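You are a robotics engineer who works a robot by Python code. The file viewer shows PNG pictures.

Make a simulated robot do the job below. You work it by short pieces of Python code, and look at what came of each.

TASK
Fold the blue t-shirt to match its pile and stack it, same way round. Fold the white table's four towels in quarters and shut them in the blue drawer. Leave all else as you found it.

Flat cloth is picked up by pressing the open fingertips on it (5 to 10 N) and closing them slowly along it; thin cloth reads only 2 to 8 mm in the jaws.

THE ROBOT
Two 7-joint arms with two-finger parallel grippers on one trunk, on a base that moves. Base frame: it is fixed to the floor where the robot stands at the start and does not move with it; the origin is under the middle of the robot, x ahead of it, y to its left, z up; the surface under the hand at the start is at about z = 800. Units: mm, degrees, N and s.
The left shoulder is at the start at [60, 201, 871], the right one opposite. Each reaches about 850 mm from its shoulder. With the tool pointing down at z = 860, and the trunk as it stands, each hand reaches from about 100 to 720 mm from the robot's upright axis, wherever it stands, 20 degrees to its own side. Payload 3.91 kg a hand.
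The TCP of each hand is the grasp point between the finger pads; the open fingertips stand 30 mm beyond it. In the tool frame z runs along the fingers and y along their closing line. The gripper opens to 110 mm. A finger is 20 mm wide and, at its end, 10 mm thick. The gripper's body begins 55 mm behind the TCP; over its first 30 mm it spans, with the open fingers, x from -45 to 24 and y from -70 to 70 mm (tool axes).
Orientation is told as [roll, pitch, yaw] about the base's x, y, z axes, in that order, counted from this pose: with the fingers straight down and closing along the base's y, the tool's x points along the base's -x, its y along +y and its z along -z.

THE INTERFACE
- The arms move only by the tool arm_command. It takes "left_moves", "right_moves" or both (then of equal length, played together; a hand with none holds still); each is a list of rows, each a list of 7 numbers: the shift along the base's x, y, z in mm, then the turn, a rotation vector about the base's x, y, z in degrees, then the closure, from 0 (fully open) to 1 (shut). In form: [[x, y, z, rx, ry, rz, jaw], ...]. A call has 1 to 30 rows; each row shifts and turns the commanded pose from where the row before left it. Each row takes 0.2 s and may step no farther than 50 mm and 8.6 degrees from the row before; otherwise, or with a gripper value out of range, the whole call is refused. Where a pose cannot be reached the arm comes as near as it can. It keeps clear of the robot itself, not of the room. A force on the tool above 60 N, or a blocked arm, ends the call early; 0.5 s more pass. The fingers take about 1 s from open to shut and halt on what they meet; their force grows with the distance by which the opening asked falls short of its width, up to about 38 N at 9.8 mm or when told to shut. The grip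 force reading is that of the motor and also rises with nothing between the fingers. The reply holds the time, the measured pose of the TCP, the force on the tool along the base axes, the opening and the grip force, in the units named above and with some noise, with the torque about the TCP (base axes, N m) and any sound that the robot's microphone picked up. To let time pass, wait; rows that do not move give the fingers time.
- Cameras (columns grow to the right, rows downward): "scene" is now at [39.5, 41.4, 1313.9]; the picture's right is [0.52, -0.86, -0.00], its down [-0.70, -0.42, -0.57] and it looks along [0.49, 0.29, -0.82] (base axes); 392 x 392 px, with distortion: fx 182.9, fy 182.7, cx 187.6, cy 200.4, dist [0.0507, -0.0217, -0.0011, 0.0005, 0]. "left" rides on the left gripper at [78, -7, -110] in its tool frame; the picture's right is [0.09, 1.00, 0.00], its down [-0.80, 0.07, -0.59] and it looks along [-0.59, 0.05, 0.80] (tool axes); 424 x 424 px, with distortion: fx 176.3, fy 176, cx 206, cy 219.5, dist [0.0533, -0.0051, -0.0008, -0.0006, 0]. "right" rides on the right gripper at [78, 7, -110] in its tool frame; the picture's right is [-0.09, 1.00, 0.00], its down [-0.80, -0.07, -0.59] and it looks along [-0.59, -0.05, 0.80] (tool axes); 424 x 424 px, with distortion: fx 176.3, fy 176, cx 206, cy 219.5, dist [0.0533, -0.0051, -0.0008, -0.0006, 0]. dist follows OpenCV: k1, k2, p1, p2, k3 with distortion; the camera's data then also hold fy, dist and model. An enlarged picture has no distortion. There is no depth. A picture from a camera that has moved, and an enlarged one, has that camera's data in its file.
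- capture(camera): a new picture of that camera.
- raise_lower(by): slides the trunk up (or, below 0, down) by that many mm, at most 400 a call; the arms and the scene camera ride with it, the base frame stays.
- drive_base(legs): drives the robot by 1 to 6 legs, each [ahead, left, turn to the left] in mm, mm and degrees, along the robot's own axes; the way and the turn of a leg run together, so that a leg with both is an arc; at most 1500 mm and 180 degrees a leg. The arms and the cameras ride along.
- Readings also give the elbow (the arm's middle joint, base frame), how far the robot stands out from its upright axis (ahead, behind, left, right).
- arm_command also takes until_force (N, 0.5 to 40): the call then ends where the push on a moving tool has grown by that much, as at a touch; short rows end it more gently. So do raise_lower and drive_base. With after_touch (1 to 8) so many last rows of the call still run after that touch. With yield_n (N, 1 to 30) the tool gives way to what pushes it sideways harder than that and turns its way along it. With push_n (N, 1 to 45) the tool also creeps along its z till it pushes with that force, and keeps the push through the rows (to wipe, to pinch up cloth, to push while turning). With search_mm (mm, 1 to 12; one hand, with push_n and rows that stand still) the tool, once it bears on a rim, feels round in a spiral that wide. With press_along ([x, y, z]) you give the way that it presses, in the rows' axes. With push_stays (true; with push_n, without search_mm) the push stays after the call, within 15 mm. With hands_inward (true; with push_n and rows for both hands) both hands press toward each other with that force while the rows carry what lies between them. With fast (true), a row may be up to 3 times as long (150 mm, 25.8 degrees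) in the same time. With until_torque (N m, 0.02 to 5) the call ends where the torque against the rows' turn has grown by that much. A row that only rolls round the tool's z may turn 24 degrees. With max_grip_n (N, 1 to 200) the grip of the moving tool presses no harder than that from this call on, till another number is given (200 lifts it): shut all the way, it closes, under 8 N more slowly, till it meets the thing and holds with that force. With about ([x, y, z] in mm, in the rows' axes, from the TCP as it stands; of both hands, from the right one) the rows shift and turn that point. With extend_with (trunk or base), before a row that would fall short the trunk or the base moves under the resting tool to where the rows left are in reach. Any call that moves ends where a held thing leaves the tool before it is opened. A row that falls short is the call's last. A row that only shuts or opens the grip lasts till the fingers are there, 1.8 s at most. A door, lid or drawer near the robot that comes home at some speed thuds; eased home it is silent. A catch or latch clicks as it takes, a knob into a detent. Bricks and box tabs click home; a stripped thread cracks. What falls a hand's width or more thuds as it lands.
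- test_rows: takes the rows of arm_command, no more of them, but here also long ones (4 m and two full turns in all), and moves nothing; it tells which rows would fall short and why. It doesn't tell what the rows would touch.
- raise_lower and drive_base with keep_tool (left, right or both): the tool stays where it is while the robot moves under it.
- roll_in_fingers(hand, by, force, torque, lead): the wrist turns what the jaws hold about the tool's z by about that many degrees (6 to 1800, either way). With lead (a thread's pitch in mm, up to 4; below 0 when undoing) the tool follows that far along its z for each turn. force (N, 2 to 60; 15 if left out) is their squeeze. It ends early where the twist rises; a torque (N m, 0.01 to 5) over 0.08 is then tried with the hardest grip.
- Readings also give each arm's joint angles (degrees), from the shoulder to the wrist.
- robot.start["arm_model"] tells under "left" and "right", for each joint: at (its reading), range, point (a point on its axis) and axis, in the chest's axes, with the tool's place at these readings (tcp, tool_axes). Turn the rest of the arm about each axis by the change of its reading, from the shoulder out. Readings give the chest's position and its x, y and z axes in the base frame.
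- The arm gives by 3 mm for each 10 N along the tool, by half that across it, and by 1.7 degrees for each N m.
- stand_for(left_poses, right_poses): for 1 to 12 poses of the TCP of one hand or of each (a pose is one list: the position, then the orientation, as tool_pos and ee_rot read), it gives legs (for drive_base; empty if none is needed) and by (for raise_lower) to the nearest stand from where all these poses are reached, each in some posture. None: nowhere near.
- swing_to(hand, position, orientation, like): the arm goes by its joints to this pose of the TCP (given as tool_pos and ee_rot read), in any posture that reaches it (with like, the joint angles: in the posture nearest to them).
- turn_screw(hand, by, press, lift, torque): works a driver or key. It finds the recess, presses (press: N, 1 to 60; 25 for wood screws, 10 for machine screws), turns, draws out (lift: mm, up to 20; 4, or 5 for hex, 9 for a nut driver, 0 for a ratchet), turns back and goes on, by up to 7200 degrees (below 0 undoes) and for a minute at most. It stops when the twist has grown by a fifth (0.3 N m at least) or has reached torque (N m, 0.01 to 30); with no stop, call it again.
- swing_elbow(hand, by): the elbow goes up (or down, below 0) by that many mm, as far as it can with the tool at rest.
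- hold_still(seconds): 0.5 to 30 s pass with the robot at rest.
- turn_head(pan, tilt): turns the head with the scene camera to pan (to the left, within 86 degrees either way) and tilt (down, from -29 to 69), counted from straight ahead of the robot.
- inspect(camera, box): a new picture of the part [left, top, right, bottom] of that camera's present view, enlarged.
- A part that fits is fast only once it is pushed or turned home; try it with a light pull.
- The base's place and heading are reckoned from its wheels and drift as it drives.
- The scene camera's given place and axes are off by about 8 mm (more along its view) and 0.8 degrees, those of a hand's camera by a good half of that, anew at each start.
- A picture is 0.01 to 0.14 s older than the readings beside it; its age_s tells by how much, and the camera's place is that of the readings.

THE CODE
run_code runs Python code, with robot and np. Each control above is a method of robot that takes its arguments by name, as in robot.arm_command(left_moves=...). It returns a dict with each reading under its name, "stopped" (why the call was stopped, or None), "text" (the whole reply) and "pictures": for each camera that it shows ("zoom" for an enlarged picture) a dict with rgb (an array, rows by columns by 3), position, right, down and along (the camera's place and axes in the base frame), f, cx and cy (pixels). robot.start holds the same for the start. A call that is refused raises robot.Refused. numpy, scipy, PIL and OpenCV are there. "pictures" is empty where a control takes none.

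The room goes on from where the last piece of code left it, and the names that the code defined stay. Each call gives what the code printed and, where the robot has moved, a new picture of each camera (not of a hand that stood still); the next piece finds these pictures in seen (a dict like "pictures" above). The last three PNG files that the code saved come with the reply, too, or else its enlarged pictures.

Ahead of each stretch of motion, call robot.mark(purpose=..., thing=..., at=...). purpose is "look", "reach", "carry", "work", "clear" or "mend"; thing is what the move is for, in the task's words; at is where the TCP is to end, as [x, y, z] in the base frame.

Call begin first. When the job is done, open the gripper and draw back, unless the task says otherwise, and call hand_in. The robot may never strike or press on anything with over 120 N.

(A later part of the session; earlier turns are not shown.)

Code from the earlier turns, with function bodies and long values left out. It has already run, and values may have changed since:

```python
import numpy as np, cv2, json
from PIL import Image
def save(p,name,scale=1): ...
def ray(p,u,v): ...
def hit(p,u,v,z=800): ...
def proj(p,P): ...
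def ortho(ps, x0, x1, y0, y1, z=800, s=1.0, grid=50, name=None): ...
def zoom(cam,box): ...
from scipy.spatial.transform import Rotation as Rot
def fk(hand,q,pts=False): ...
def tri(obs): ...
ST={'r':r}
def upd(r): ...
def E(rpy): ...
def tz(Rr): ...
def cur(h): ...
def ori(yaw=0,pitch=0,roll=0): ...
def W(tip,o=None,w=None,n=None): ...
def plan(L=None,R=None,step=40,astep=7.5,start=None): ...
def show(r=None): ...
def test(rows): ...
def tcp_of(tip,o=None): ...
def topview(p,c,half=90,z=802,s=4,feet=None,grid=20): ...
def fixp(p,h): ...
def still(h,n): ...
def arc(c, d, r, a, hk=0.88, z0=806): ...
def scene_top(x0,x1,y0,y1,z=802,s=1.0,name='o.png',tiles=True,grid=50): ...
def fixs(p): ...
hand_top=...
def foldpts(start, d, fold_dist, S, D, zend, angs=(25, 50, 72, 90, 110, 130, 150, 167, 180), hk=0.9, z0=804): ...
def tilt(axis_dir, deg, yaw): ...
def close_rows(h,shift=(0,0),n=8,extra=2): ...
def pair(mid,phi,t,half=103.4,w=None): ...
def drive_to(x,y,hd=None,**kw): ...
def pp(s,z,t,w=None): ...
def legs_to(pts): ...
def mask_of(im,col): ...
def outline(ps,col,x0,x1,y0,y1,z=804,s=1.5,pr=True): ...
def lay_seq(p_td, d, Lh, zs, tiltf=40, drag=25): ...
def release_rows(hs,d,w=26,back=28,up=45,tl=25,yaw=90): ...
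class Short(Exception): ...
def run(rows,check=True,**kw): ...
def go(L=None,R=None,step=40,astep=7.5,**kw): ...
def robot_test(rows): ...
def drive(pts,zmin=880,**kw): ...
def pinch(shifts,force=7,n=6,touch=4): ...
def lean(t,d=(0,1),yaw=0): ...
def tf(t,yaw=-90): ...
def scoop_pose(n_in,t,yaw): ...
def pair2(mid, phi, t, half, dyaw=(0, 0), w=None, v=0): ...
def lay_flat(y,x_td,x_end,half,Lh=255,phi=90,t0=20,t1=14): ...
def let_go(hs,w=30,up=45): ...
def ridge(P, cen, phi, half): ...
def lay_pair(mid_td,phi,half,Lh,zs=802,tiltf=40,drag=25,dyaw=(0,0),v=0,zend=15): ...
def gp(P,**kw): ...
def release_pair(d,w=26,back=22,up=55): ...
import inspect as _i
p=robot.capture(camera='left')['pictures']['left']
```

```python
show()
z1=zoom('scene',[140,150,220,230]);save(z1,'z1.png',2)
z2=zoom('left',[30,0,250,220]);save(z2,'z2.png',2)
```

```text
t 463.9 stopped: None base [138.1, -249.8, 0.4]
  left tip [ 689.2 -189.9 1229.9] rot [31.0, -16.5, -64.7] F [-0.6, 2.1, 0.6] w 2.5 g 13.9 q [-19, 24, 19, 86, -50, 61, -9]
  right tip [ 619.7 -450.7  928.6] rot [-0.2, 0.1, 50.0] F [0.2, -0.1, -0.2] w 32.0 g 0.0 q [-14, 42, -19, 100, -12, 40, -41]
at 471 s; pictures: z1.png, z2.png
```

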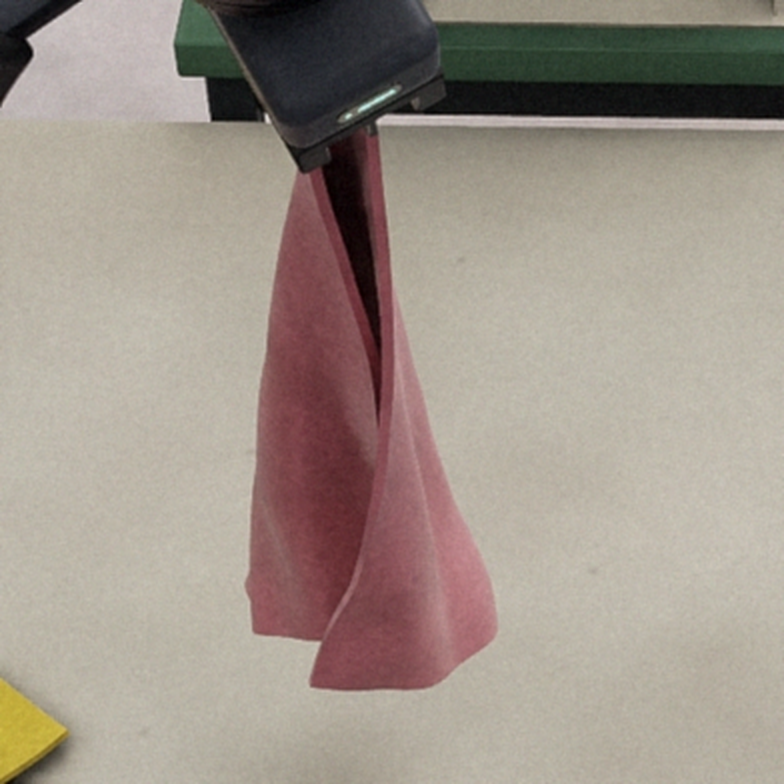

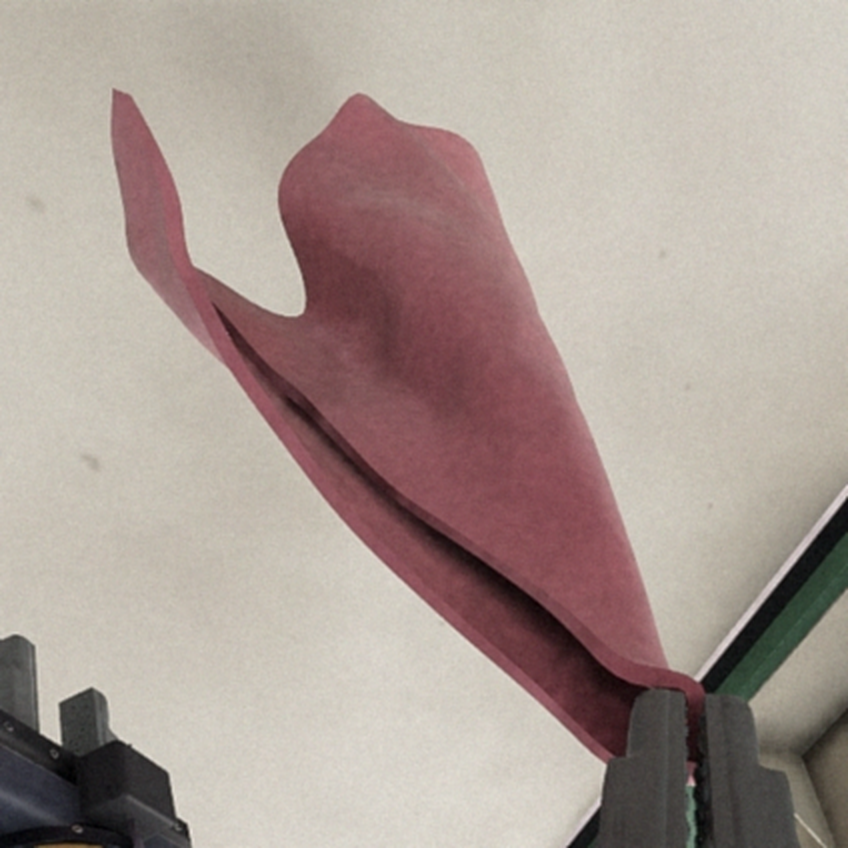

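```python
a=fixs(z1);b=fixp(z2,'left')
print(a['rgb'].shape,b['rgb'].shape)
print('corner',tri([(a,311/2,686/2),(b,113/2,90/2)]))
for (u,v) in [(430,687),(495,635),(355,575),(378,470),(388,300),(253,633),(247,585)]:
    # epipolar line in left picture
    pts=[hit(a,u/2,v/2,z) for z in (850,900,950,1000,1050,1100,1150,1200)]
    print((u,v),[ (int(p[0]),int(p[1]),int(p[2]),*np.round(proj(b,p)[0]*2).astype(int).tolist()) for p in pts])
```

```text
(392, 392, 3) (424, 424, 3)
corner (array([ 604.3, -181.1,  992.2]), [array([-3.1,  1.5]), array([1.7, 6.7])])
(430, 687) [(700, -227, 850, 307, 282), (666, -229, 900, 252, 283), (633, -230, 950, 178, 284), (600, -231, 1000, 71, 286), (566, -232, 1050, -94, 289), (533, -234, 1100, -384, 294), (499, -235, 1150, -1031, 305), (466, -236, 1200, -3719, 350)]
(495, 635) [(732, -260, 850, 347, 375), (696, -259, 900, 300, 382), (660, -258, 950, 239, 391), (625, -257, 1000, 152, 404), (589, -256, 1050, 22, 423), (554, -255, 1100, -194, 456), (518, -254, 1150, -625, 520), (483, -253, 1200, -1905, 711)]
(355, 575) [(770, -187, 850, 462, 284), (732, -191, 900, 422, 285), (694, -195, 950, 369, 286), (655, -199, 1000, 294, 288), (617, -203, 1050, 182, 291), (579, -207, 1100, -6, 295), (541, -211, 1150, -388, 305), (503, -215, 1200, -1574, 334)]
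(378, 470) [(842, -197, 850, 556, 368), (799, -200, 900, 527, 373), (756, -203, 950, 489, 381), (713, -207, 1000, 437, 391), (670, -210, 1050, 363, 406), (627, -213, 1100, 244, 429), (584, -217, 1150, 30, 472), (541, -220, 1200, -479, 573)]
(388, 300) [(976, -198, 850, 690, 458), (924, -202, 900, 673, 467), (872, -205, 950, 651, 478), (820, -208, 1000, 622, 493), (768, -211, 1050, 582, 514), (716, -214, 1100, 523, 545), (664, -218, 1150, 426, 596), (612, -221, 1200, 240, 693)]
(253, 633) [(733, -137, 850, 438, 131), (697, -144, 900, 390, 120), (661, -151, 950, 324, 105), (626, -159, 1000, 228, 84), (590, -166, 1050, 77, 50), (554, -173, 1100, -199, -12), (519, -181, 1150, -862, -162), (483, -188, 1200, -4651, -1016)]
(247, 585) [(763, -131, 850, 497, 164), (726, -139, 900, 456, 157), (688, -147, 950, 400, 146), (650, -154, 1000, 321, 131), (612, -162, 1050, 198, 108), (575, -170, 1100, -18, 67), (537, -177, 1150, -499, -24), (499, -185, 1200, -2495, -401)]
at 471 s; pictures: none, as the robot has not moved
```

```python
for yl in (15,25):
  for tl in (30,35):
    L=[W((700,-180,1215),tf(tl,yl))];R=[W((570,-285,1010),tf(55,0),40)]
    print(yl,tl,robot_test(plan(L,R,30,6))[:400])
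L=[W((700,-180,1215),tf(30,20)),W(None)];R=[W((570,-285,1010),tf(55,0),40),W((690,-270,975),tf(60,0))]
print(robot_test(plan(L,R,30,6))[:400])
P=pair2((790,-260,1075),90,20,127,(-180,0))
print(robot_test(plan(L+[P[0]],R+[P[1]],30,7.5))[:600] if len(plan(L+[P[0]],R+[P[1]],30,7.5)['left'])<=30 else len(plan(L+[P[0]],R+[P[1]],30,7.5)['left']))
```

```text
15 30 every row is in reach
15 35 every row is in reach
25 30 every row is in reach
25 35 every row is in reach
every row is in reach
31
at 471 s; pictures: scene
```

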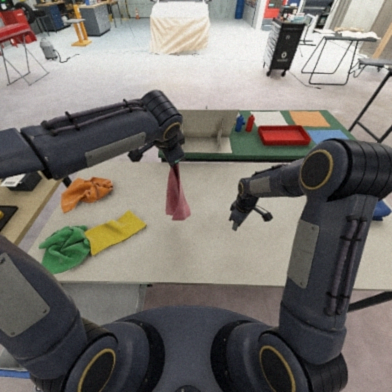

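```python
robot.mark(purpose='reach',thing='pink towel, second corner',at=[545,-285,1027])
L=[W((700,-180,1215),tf(30,20))];R=[W((570,-285,1010),tf(55,0),40)]
go(L,R,step=30,astep=6)
z1=zoom('scene',[140,150,230,240]);save(z1,'z1.png',2)
z2=robot.capture(camera='right')['pictures']['right'];save(z2,'z2.png',2)
z3=robot.capture(camera='left')['pictures']['left'];save(z3,'z3.png',2)
```

```text
t 474.7 stopped: None base [138.1, -249.8, 0.4]
  left tip [ 699.6 -179.3 1214.8] rot [-11.1, -28.2, 23.0] F [-0.4, 2.0, 0.4] w 2.5 g 13.6 q [-23, 26, 10, 82, -42, 61, 64]
  right tip [ 569.9 -284.5 1011.2] rot [-0.3, -55.0, 0.4] F [0.3, -1.0, -1.3] w 41.0 g 0.1 q [-82, 54, -46, 137, 38, -29, 9]
at 476 s; pictures: scene, right, left, z1.png, z2.png, z3.png
```

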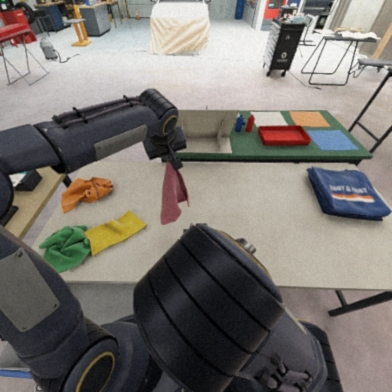

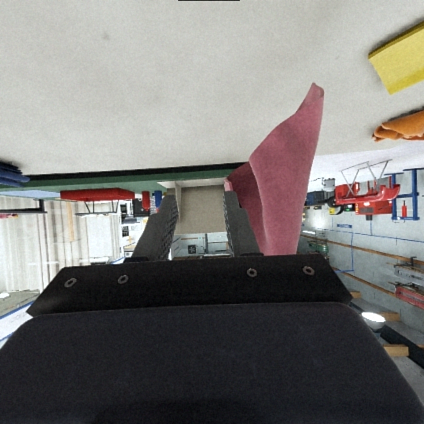

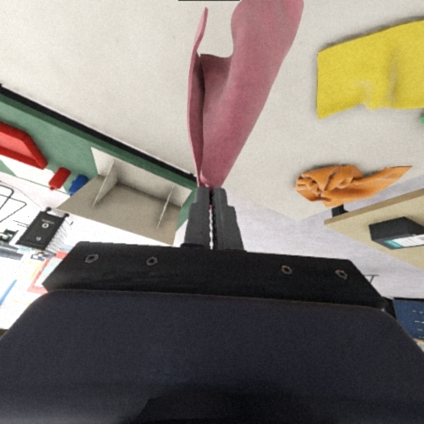

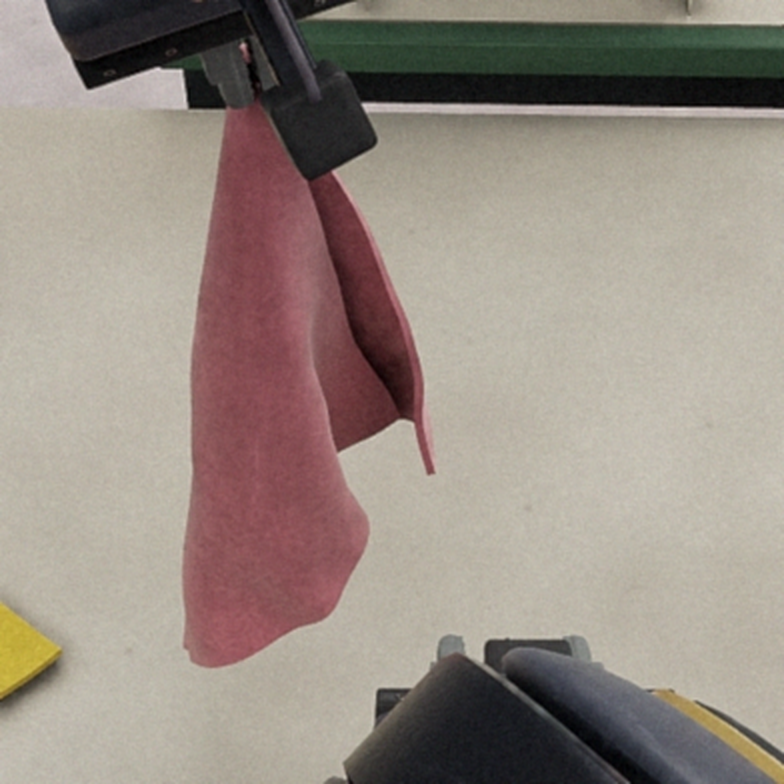

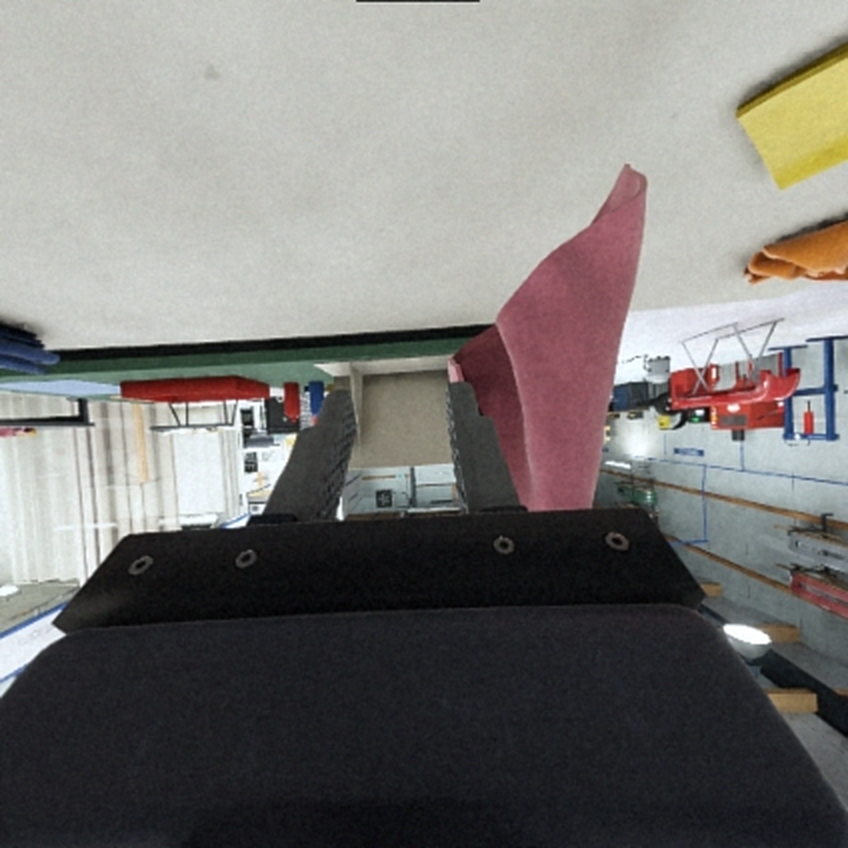

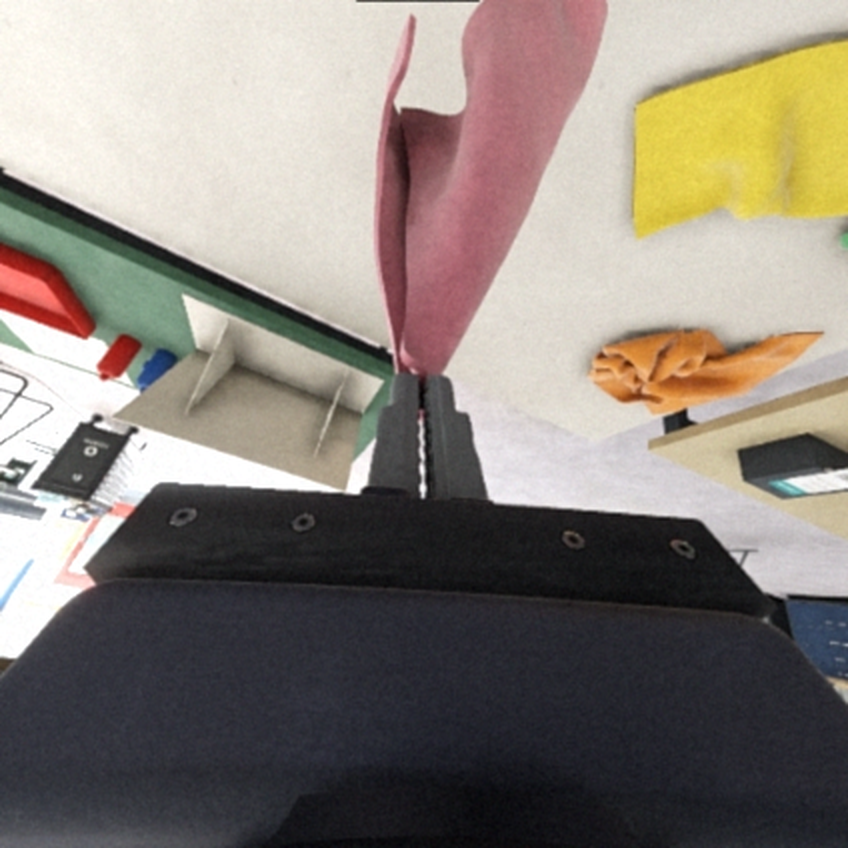

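```python
a=fixs(z1);b=fixp(z2,'right');c=fixp(z3,'left')
z4=zoom('right',[200,140,280,220]);save(z4,'z4.png',2)
print('corner',tri([(a,432/2,473/2),(b,450/2,362/2),(c,412/2,17/2)]))
print('corner',tri([(a,432/2,473/2),(b,450/2,362/2)]))
print('corner',tri([(c,412/2,17/2),(b,450/2,362/2)]))
print('notch',tri([(a,402/2,418/2),(c,402/2,108/2)]))
for (u,v) in [(420,380),(405,320),(370,240)]:
    pts=[hit(a,u/2,v/2,z) for z in (980,1000,1025,1050,1075,1100,1150)]
    print((u,v),[ (int(p[0]),int(p[1]),int(p[2]),*np.round(proj(c,p)[0]*2).astype(int).tolist()) for p in pts])
print({k:v for k,v in ST['r'].items() if 'elbow' in k})
```

```text
corner (array([ 690.2, -250.5,  973.6]), [array([-3.5,  7.6]), array([1.1, 1.5]), array([-5.7,  4.3])])
corner (array([ 703.4, -252.6,  968.9]), [array([-1.5,  0.2]), array([-0.9,  0.2])])
corner (array([ 685. , -248.9,  971.7]), [array([-2.8, -1.5]), array([ 2.3, -0.5])])
notch (array([ 715.2, -236.9,  997.1]), [array([-2.2,  0.5]), array([-1.6, -0.5])])
(420, 380) [(756, -248, 980, 373, 149), (738, -248, 1000, 373, 138), (716, -247, 1025, 373, 121), (693, -247, 1050, 373, 99), (670, -247, 1075, 372, 68), (648, -247, 1100, 372, 24), (603, -247, 1150, 370, -167)]
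(405, 320) [(800, -240, 980, 368, 205), (780, -240, 1000, 368, 199), (756, -240, 1025, 368, 188), (731, -240, 1050, 367, 176), (707, -240, 1075, 366, 159), (683, -241, 1100, 365, 135), (634, -241, 1150, 361, 47)]
(370, 240) [(862, -220, 980, 371, 268), (841, -221, 1000, 371, 265), (814, -222, 1025, 371, 261), (787, -223, 1050, 370, 256), (760, -224, 1075, 370, 249), (733, -225, 1100, 370, 240), (680, -227, 1150, 368, 210)]
{'left_elbow': [332.0, 6.0, 1452.0], 'right_elbow': [237.0, -260.9, 1425.0]}
at 476 s; pictures: z4.png
```

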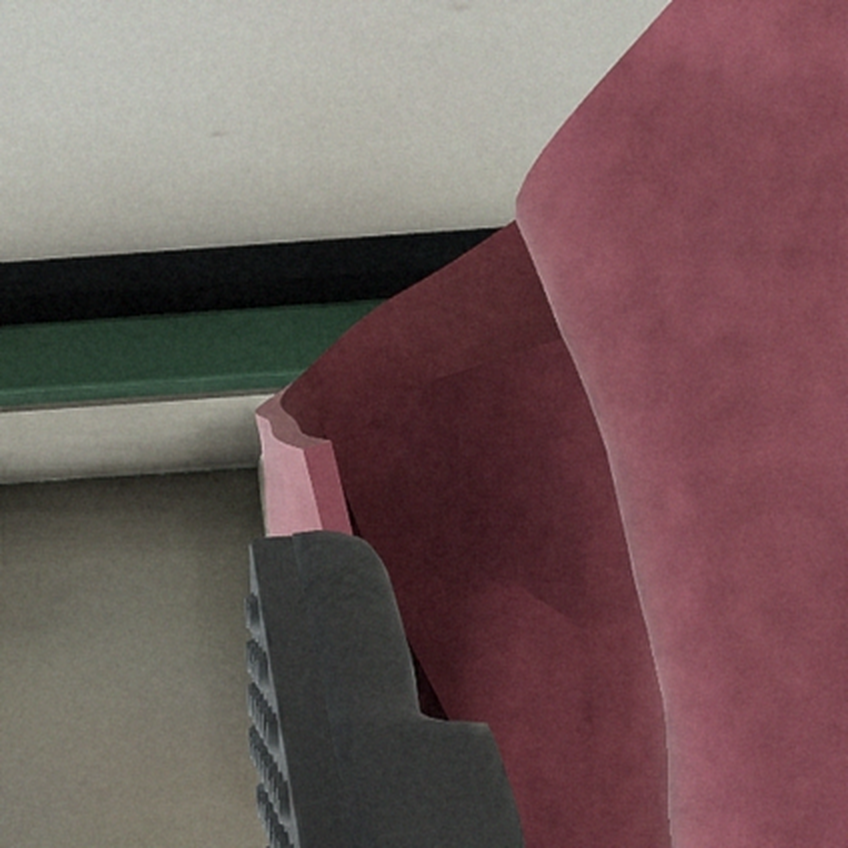

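```python
robot.mark(purpose='reach',thing='pink towel, second corner',at=[694,-250,998])
go(None,[W((650,-253,1005),tf(58,0),40),W((680,-251,995),tf(60,0),40)],step=30,astep=6)
z4=zoom('right',[150,120,270,240]);save(z4,'z4.png',2)
z1=zoom('scene',[140,150,230,240]);save(z1,'z1.png',2)
z3=zoom('left',[140,0,280,140]);save(z3,'z3.png',2)
```

```text
t 477.1 stopped: None base [138.1, -249.8, 0.4]
  left tip [ 699.5 -178.8 1214.7] rot [-11.1, -28.2, 22.9] F [-0.3, 1.8, 0.4] w 2.5 g 14.1 q [-23, 26, 10, 82, -42, 61, 63]
  right tip [ 680.  -250.4  994.3] rot [0.0, -59.9, 0.1] F [-0.1, -1.0, -1.2] w 41.0 g 0.2 q [-68, 65, -44, 117, 36, -28, 9]
at 477 s; pictures: scene, right, z4.png, z1.png, z3.png
```

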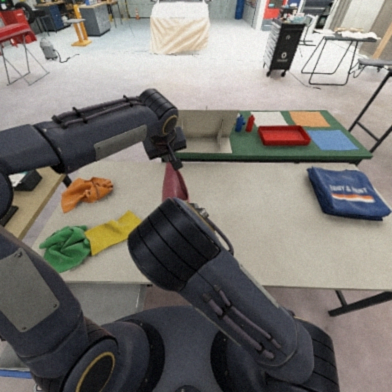

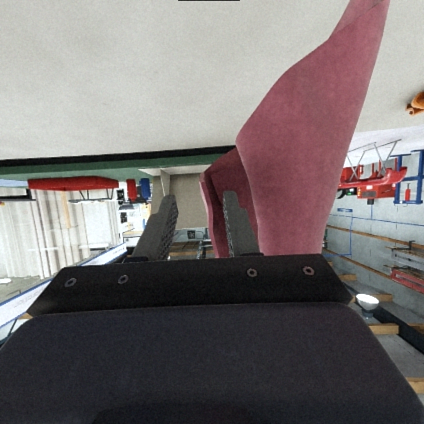

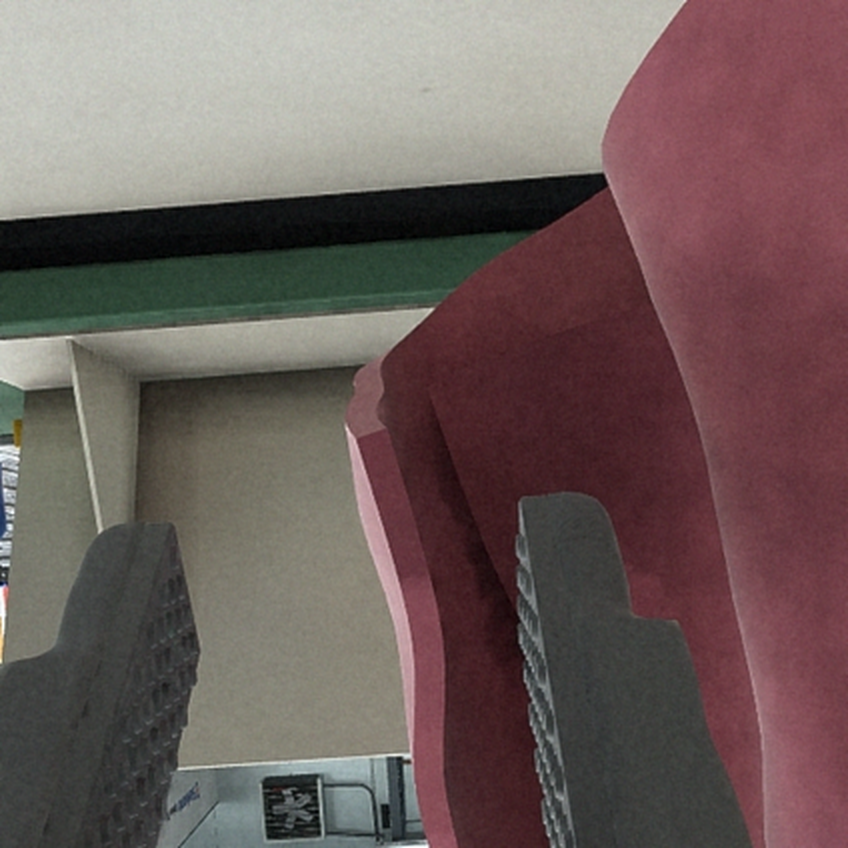

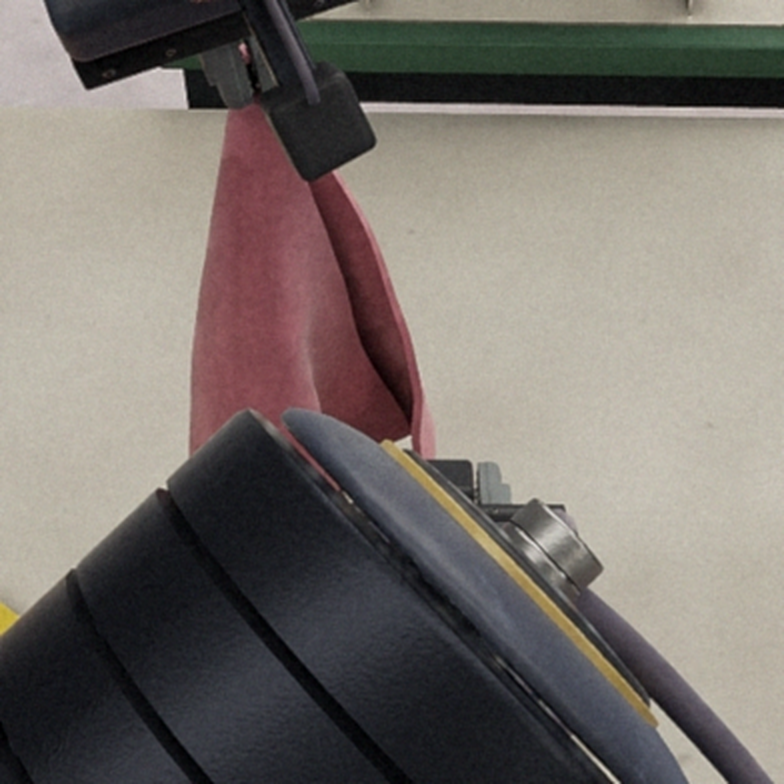

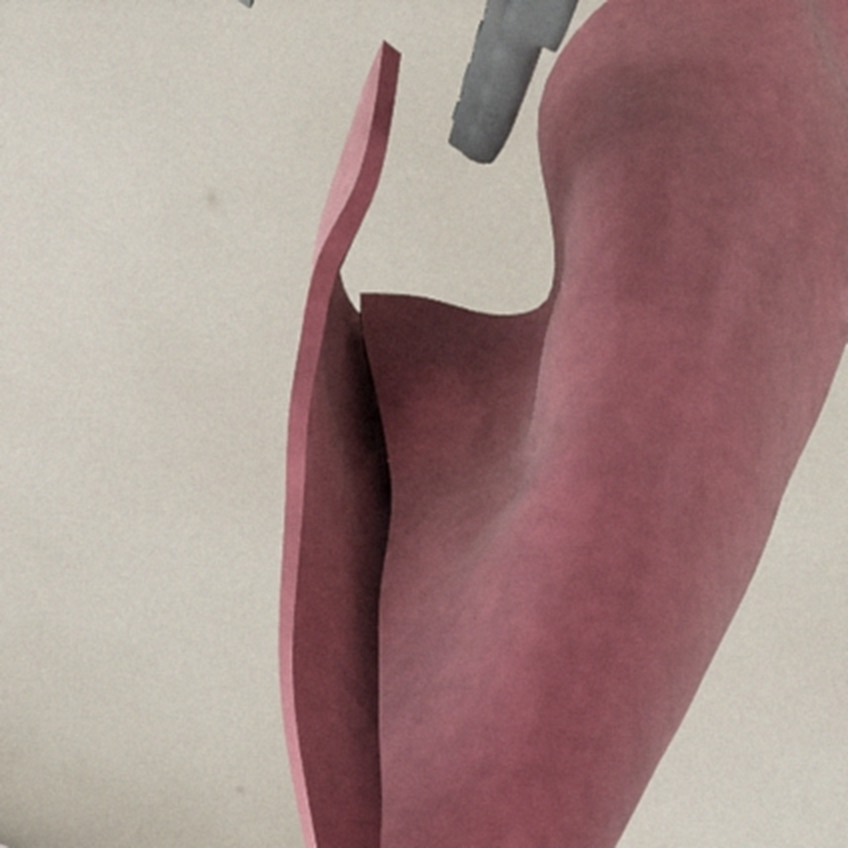

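```python
b2=fixp(z4,'right');c2=fixp(z3,'left')
p,o=cur('right')
for s in (1,-1):
    f=p+o.apply([0,s*25.5,0]);print('finger',f.round(1),(proj(c2,f)[0]*2).round(),(proj(b2,f)[0]*2).round())
print('corner',tri([(b2,372/2,432/2),(c2,393/2,47/2)]))
print('corner',tri([(b2,372/2,432/2),(b,458/2,364/2)]))
print('inner',tri([(b2,432/2,395/2),(c2,362/2,295/2)]))
print('inner',tri([(a,402/2,418/2),(c2,362/2,295/2),(b2,432/2,395/2)]))
```

```text
finger [ 679.9 -224.9  994.3] [475. 122.] [555. 562.]
finger [ 680.  -275.9  994.3] [241. -39.] [157. 593.]
corner (array([ 684. , -246.5,  975.8]), [array([ 1.6, -0.2]), array([-0.8, -0.6])])
corner (array([ 678.5, -246.8,  975.9]), [array([-1.2, -2.1]), array([0.2, 0.4])])
inner (array([ 731.5, -238.5,  965.8]), [array([ 1.5, -0.2]), array([-0.9, -0.5])])
inner (array([ 735.4, -238.7,  966.8]), [array([-0.2,  4.8]), array([-4.1,  8.9]), array([1.5, 4.5])])
at 477 s; pictures: none, as the robot has not moved
```

```python
robot.mark(purpose='reach',thing='pink towel, second corner',at=[680,-248,1003])
go(None,[W((706,-248,988),tf(60,0),36,n=2),W((706.5,-247,988),None,18),W((707,-246,988),None,0),W(None,None,0)],step=30,astep=6)
z4=zoom('right',[150,120,270,240]);save(z4,'z4.png',2)
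z3=zoom('left',[140,0,280,140]);save(z3,'z3.png',2)
```

```text
t 478.8 stopped: None base [138.1, -249.8, 0.4]
  left tip [ 699.8 -178.8 1214.6] rot [-11.1, -28.2, 22.9] F [-0.2, 1.8, 0.5] w 2.5 g 13.5 q [-23, 26, 10, 82, -42, 61, 63]
  right tip [ 707.3 -247.1  988.5] rot [-0.2, -60.2, -0.3] F [0.4, -0.8, -1.4] w 2.5 g 38.8 q [-65, 68, -45, 112, 36, -27, 8]
at 480 s; pictures: scene, right, z4.png, z3.png
```

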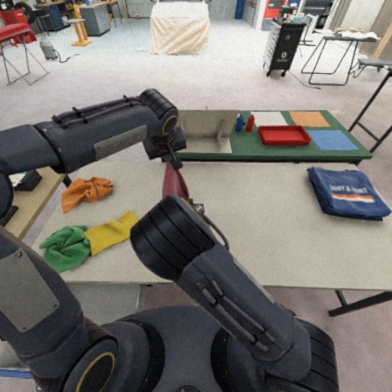

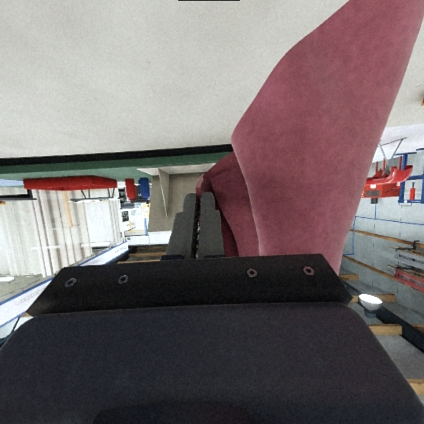

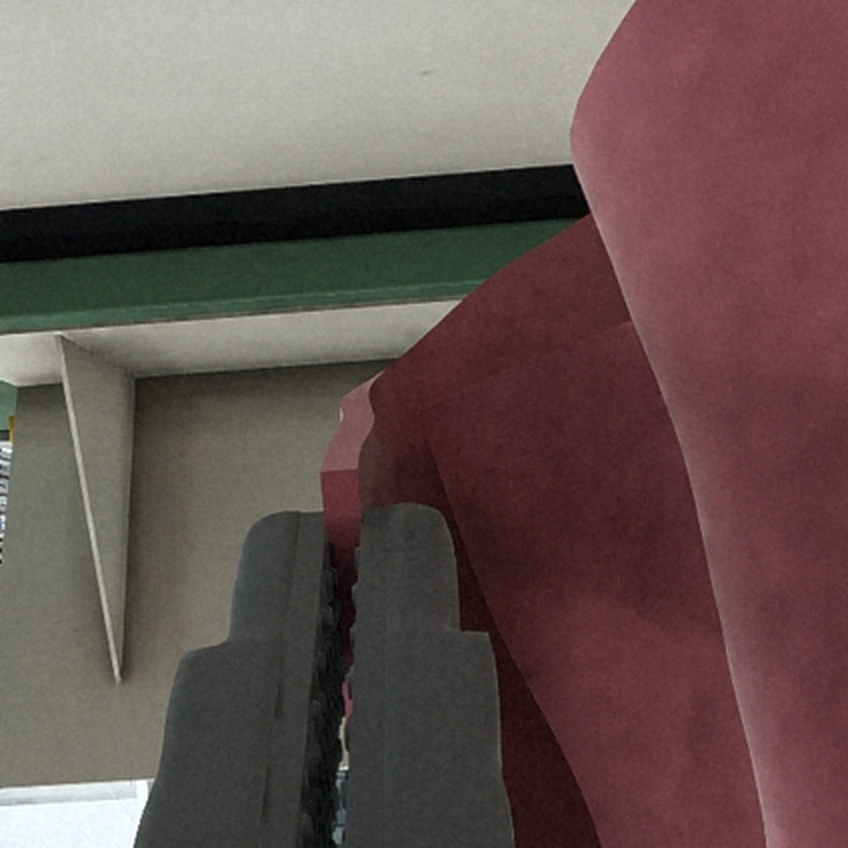

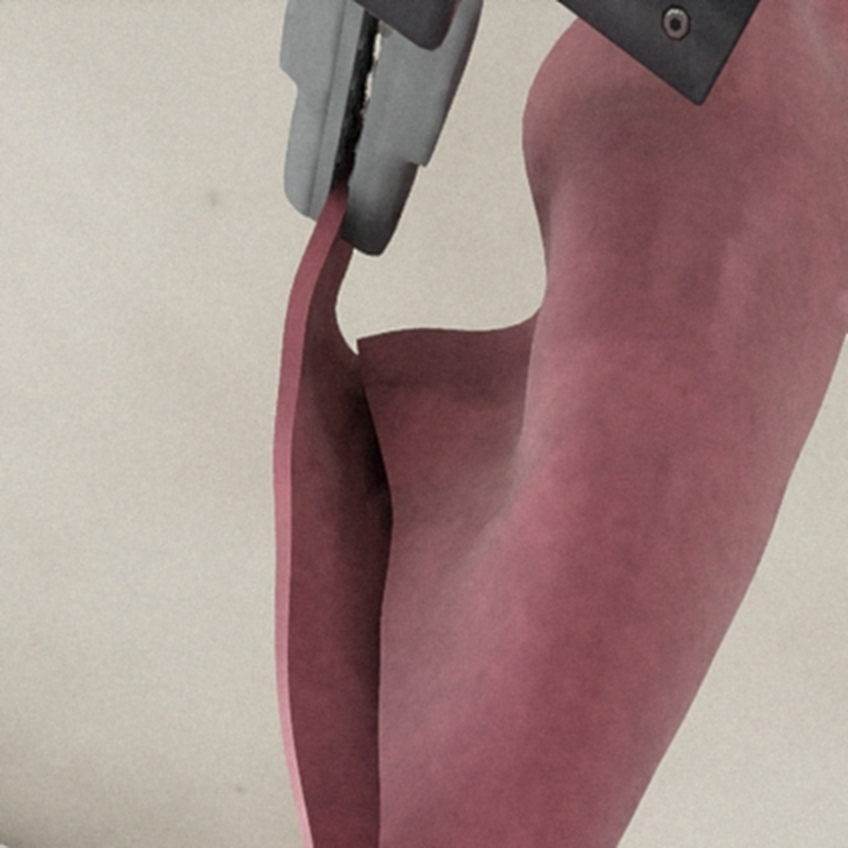

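```python
from scipy.spatial.transform import Slerp
def sl(o0,o1,t): return Rot.from_rotvec((o1*o0.inv()).as_rotvec()*t)*o0
def test_long(L,R,step=40,astep=8):
    # dry-run with one row per waypoint
    return robot_test(plan(L,R,4000,179))
DYo=(-180,0)
def spread(xh,y,half=119,t=12,zf=1082):
    pl,ol=cur('left');pr,orr=cur('right');F=pair2((xh,y,zf),90,t,half,DYo);L=[];R=[]
    for th,f,z in ((36,.27,1208),(56,.55,1184),(76,.82,1134),(90,1,zf)):
        l=np.array([pl[0]+(xh-pl[0])*f,pl[1]+(y+half-pl[1])*f,z]);r=l+2*half*np.array([0,-np.sin(np.radians(th)),-np.cos(np.radians(th))])
        L.append(W(l,sl(ol,F[0]['o'],f)));R.append(W(r,sl(orr,F[1]['o'],f)))
    return L,R
def zlay1(y,xe,dirn,half,Lh=258,ts=(12,10,6,0,-8,-10),z=802,dy=DYo):
    prof=[(-35,Lh+20),(-25,Lh-3),(10,Lh-16),(.28*Lh,.76*Lh),(.52*Lh,.56*Lh),(.68*Lh,.41*Lh)]
    P=[pair2((xe+dirn*s,y,z+h),90,t,half,dy) for (s,h),t in zip(prof,ts)]
    return [p[0] for p in P],[p[1] for p in P]
def zlay2(y,xe,dirn,half,ins=20,ts=(0,10,20,28,32),z=802,dy=DYo):
    prof=[(137,112),(98,103),(60,80),(34+ins-20,48),(ins,14)]
    P=[pair2((xe+dirn*s,y,z+h),90,t,half,dy) for (s,h),t in zip(prof,ts)]
    return [p[0] for p in P],[p[1] for p in P]
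for xe in (520,550):
    L,R=spread(xe-35,-260);a1,b1=zlay1(-260,xe,1,119);a2,b2_=zlay2(-260,xe,1,119)
    print('near',xe,test_long(L+a1+a2,R+b1+b2_)[:700])
for xe in (690,):
    L,R=spread(xe+35,-260,t=20);a1,b1=zlay1(-260,xe,-1,119,ts=(20,20,20,20,17,14));a2,b2_=zlay2(-260,xe,-1,119,ts=(5,-3,-12,-20,-25))
    print('far',xe,test_long(L+a1+a2,R+b1+b2_)[:700])
```

```text
near 520 every row is in reach
near 550 every row is in reach
far 690 every row is in reach
at 480 s; pictures: scene
```

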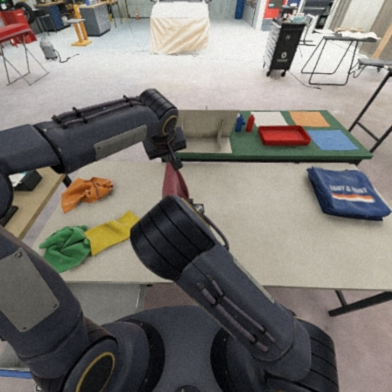

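```python
robot.mark(purpose='work',thing='pink towel: spread',at=[505,-260,1110])
L,R=spread(515,-260)
go(L,R,step=35,astep=7)
z1=zoom('scene',[110,170,290,350]);save(z1,'z1.png',2)
print({k:v for k,v in ST['r'].items() if 'elbow' in k})
```

```text
t 484.3 stopped: None base [138.1, -249.8, 0.4]
  left tip [ 514.7 -142.  1082.8] rot [12.1, -0.1, -90.1] F [-0.2, 0.8, 0.3] w 2.5 g 13.7 q [-8, 13, 24, 119, -36, 54, -38]
  right tip [ 515.3 -379.3 1081.8] rot [-11.8, 0.0, 89.7] F [0.4, 0.0, -0.3] w 2.5 g 38.6 q [-48, 10, -26, 121, -25, 49, -53]
{'left_elbow': [274.0, 59.0, 1458.0], 'right_elbow': [238.0, -519.0, 1474.0]}
at 485 s; pictures: scene, right, left, z1.png
```

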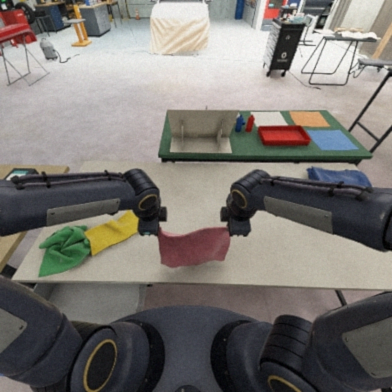

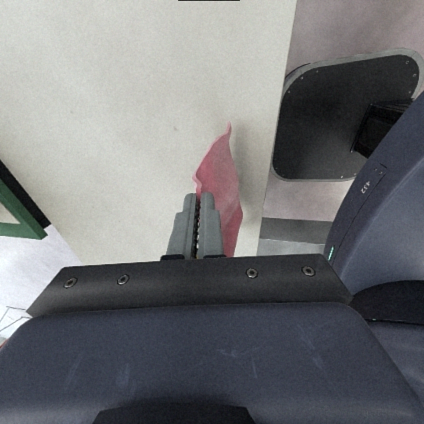

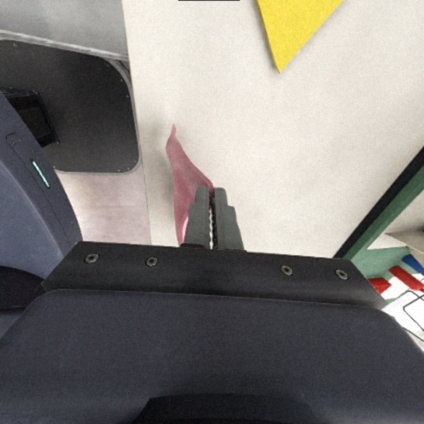

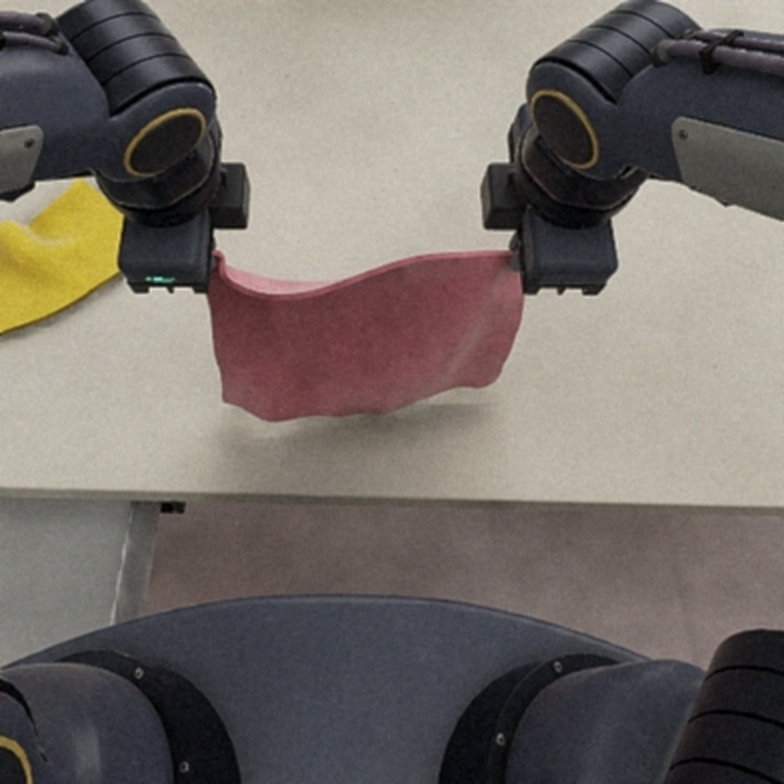

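```python
robot.mark(purpose='work',thing='pink towel: lay the lower half',at=[720,-260,938])
a1,b1=zlay1(-260,555,1,125,Lh=262)
go(a1[1:],b1[1:],step=28,astep=6)
scene_top(450,850,-460,-60,z=803,s=2)
z1=zoom('scene',[120,170,280,330]);save(z1,'z1.png',2)
```

```text
t 487.9 stopped: None base [138.1, -249.8, 0.4]
  left tip [ 733.  -134.7  908.2] rot [-10.2, -0.1, -90.0] F [-0.1, -0.9, 0.0] w 2.5 g 13.1 q [-1, 69, 17, 53, -35, 76, -66]
  right tip [ 732.8 -384.8  908.5] rot [9.9, 0.2, 90.0] F [0.0, 0.3, 0.4] w 2.5 g 37.9 q [-13, 67, -17, 56, -3, 70, -82]
at 488 s; pictures: scene, right, left, o.png, z1.png
```

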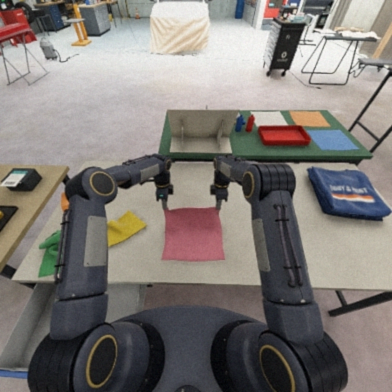

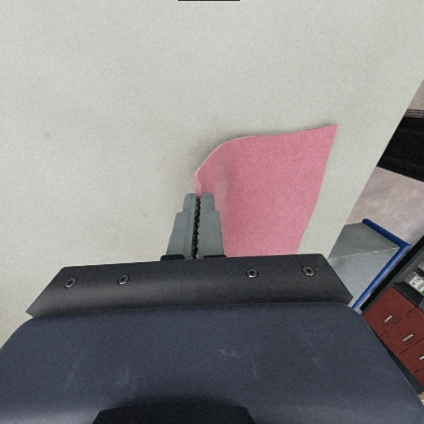

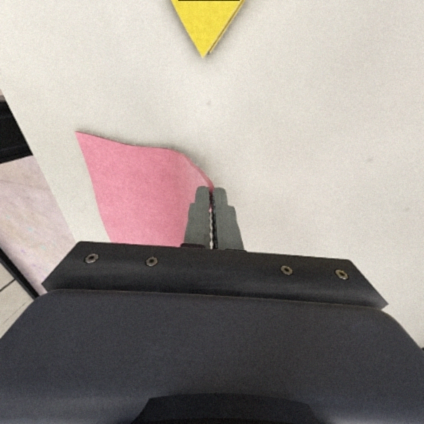

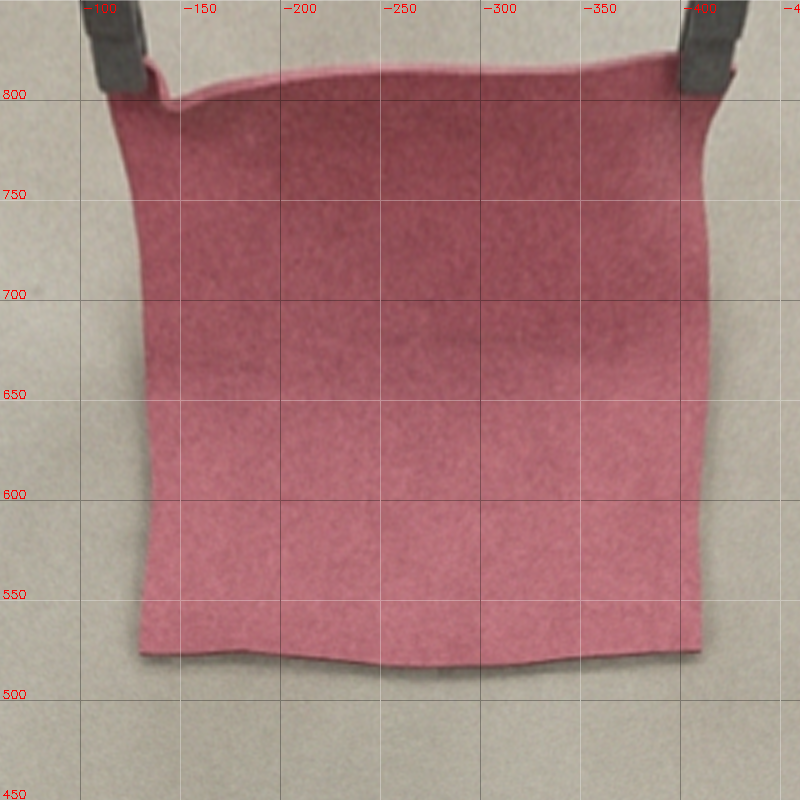

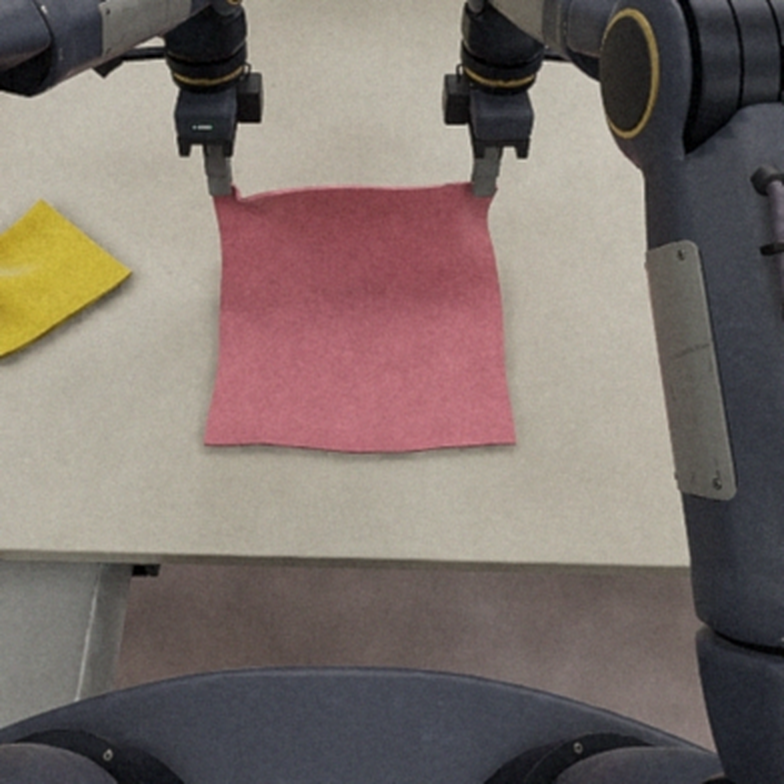

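```python
pl=fixp(robot.capture(camera='left')['pictures']['left'],'left');pr=fixp(robot.capture(camera='right')['pictures']['right'],'right')
print(hit(pl,76,131,803),hit(pr,336,125,803))
z1=zoom('scene',[150,190,180,220]);z2=zoom('scene',[203,190,233,220])
Image.fromarray(np.hstack([z1['rgb'],z2['rgb']]).astype(np.uint8)).resize((1176,588)).save('z1.png')
```

```text
[ 525.2225801  -124.86528198  803.        ] [ 526.76183716 -406.15333687  803.        ]
at 488 s; pictures: z1.png
```

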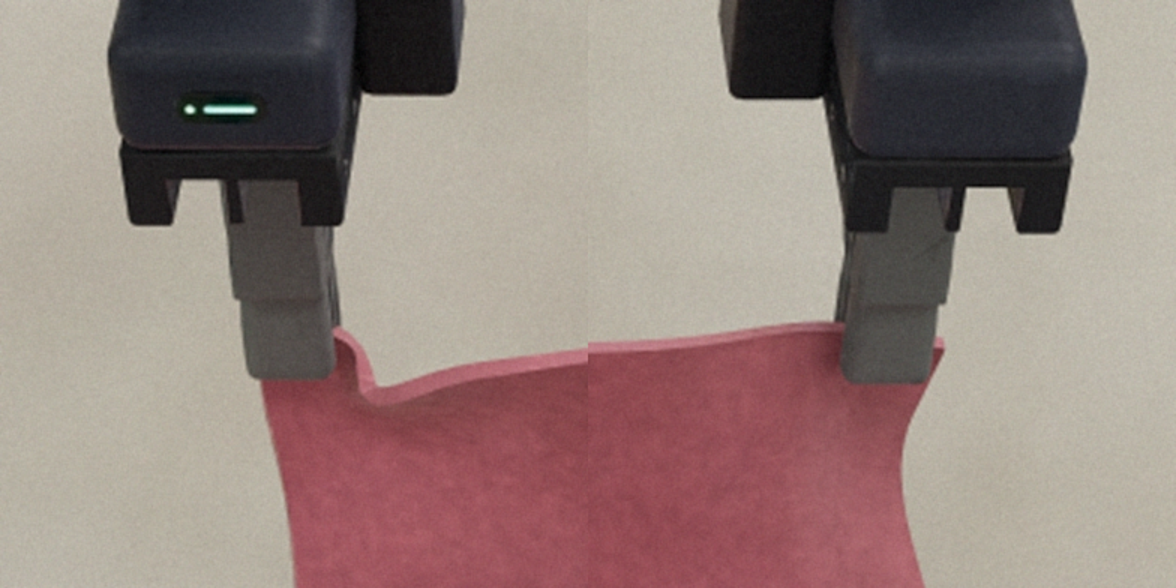

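```python
robot.mark(purpose='work',thing='pink towel: first fold',at=[528,-263,842])
a2,b2_=zlay2(-263,526,1,129,ins=20)
go(a2,b2_,step=25,astep=6)
z1=zoom('scene',[130,190,270,330]);save(z1,'z1.png',2)
hand_top((580,-140),(580,-390),half=110,z=805,s=2.5)
```

```text
t 492.0 stopped: None base [138.1, -249.8, 0.4]
  left tip [ 547.2 -134.1  816.4] rot [32.0, 0.3, -89.9] F [-0.6, 1.2, 1.2] w 2.5 g 14.1 q [-9, 64, 2, 130, -148, 50, 65]
  right tip [ 545.4 -391.3  816.4] rot [-31.6, -0.1, 90.2] F [0.2, -0.1, -0.2] w 2.5 g 38.3 q [-36, 70, -32, 132, 0, -41, -67]
at 492 s; pictures: scene, right, left, z1.png, o1.png
```

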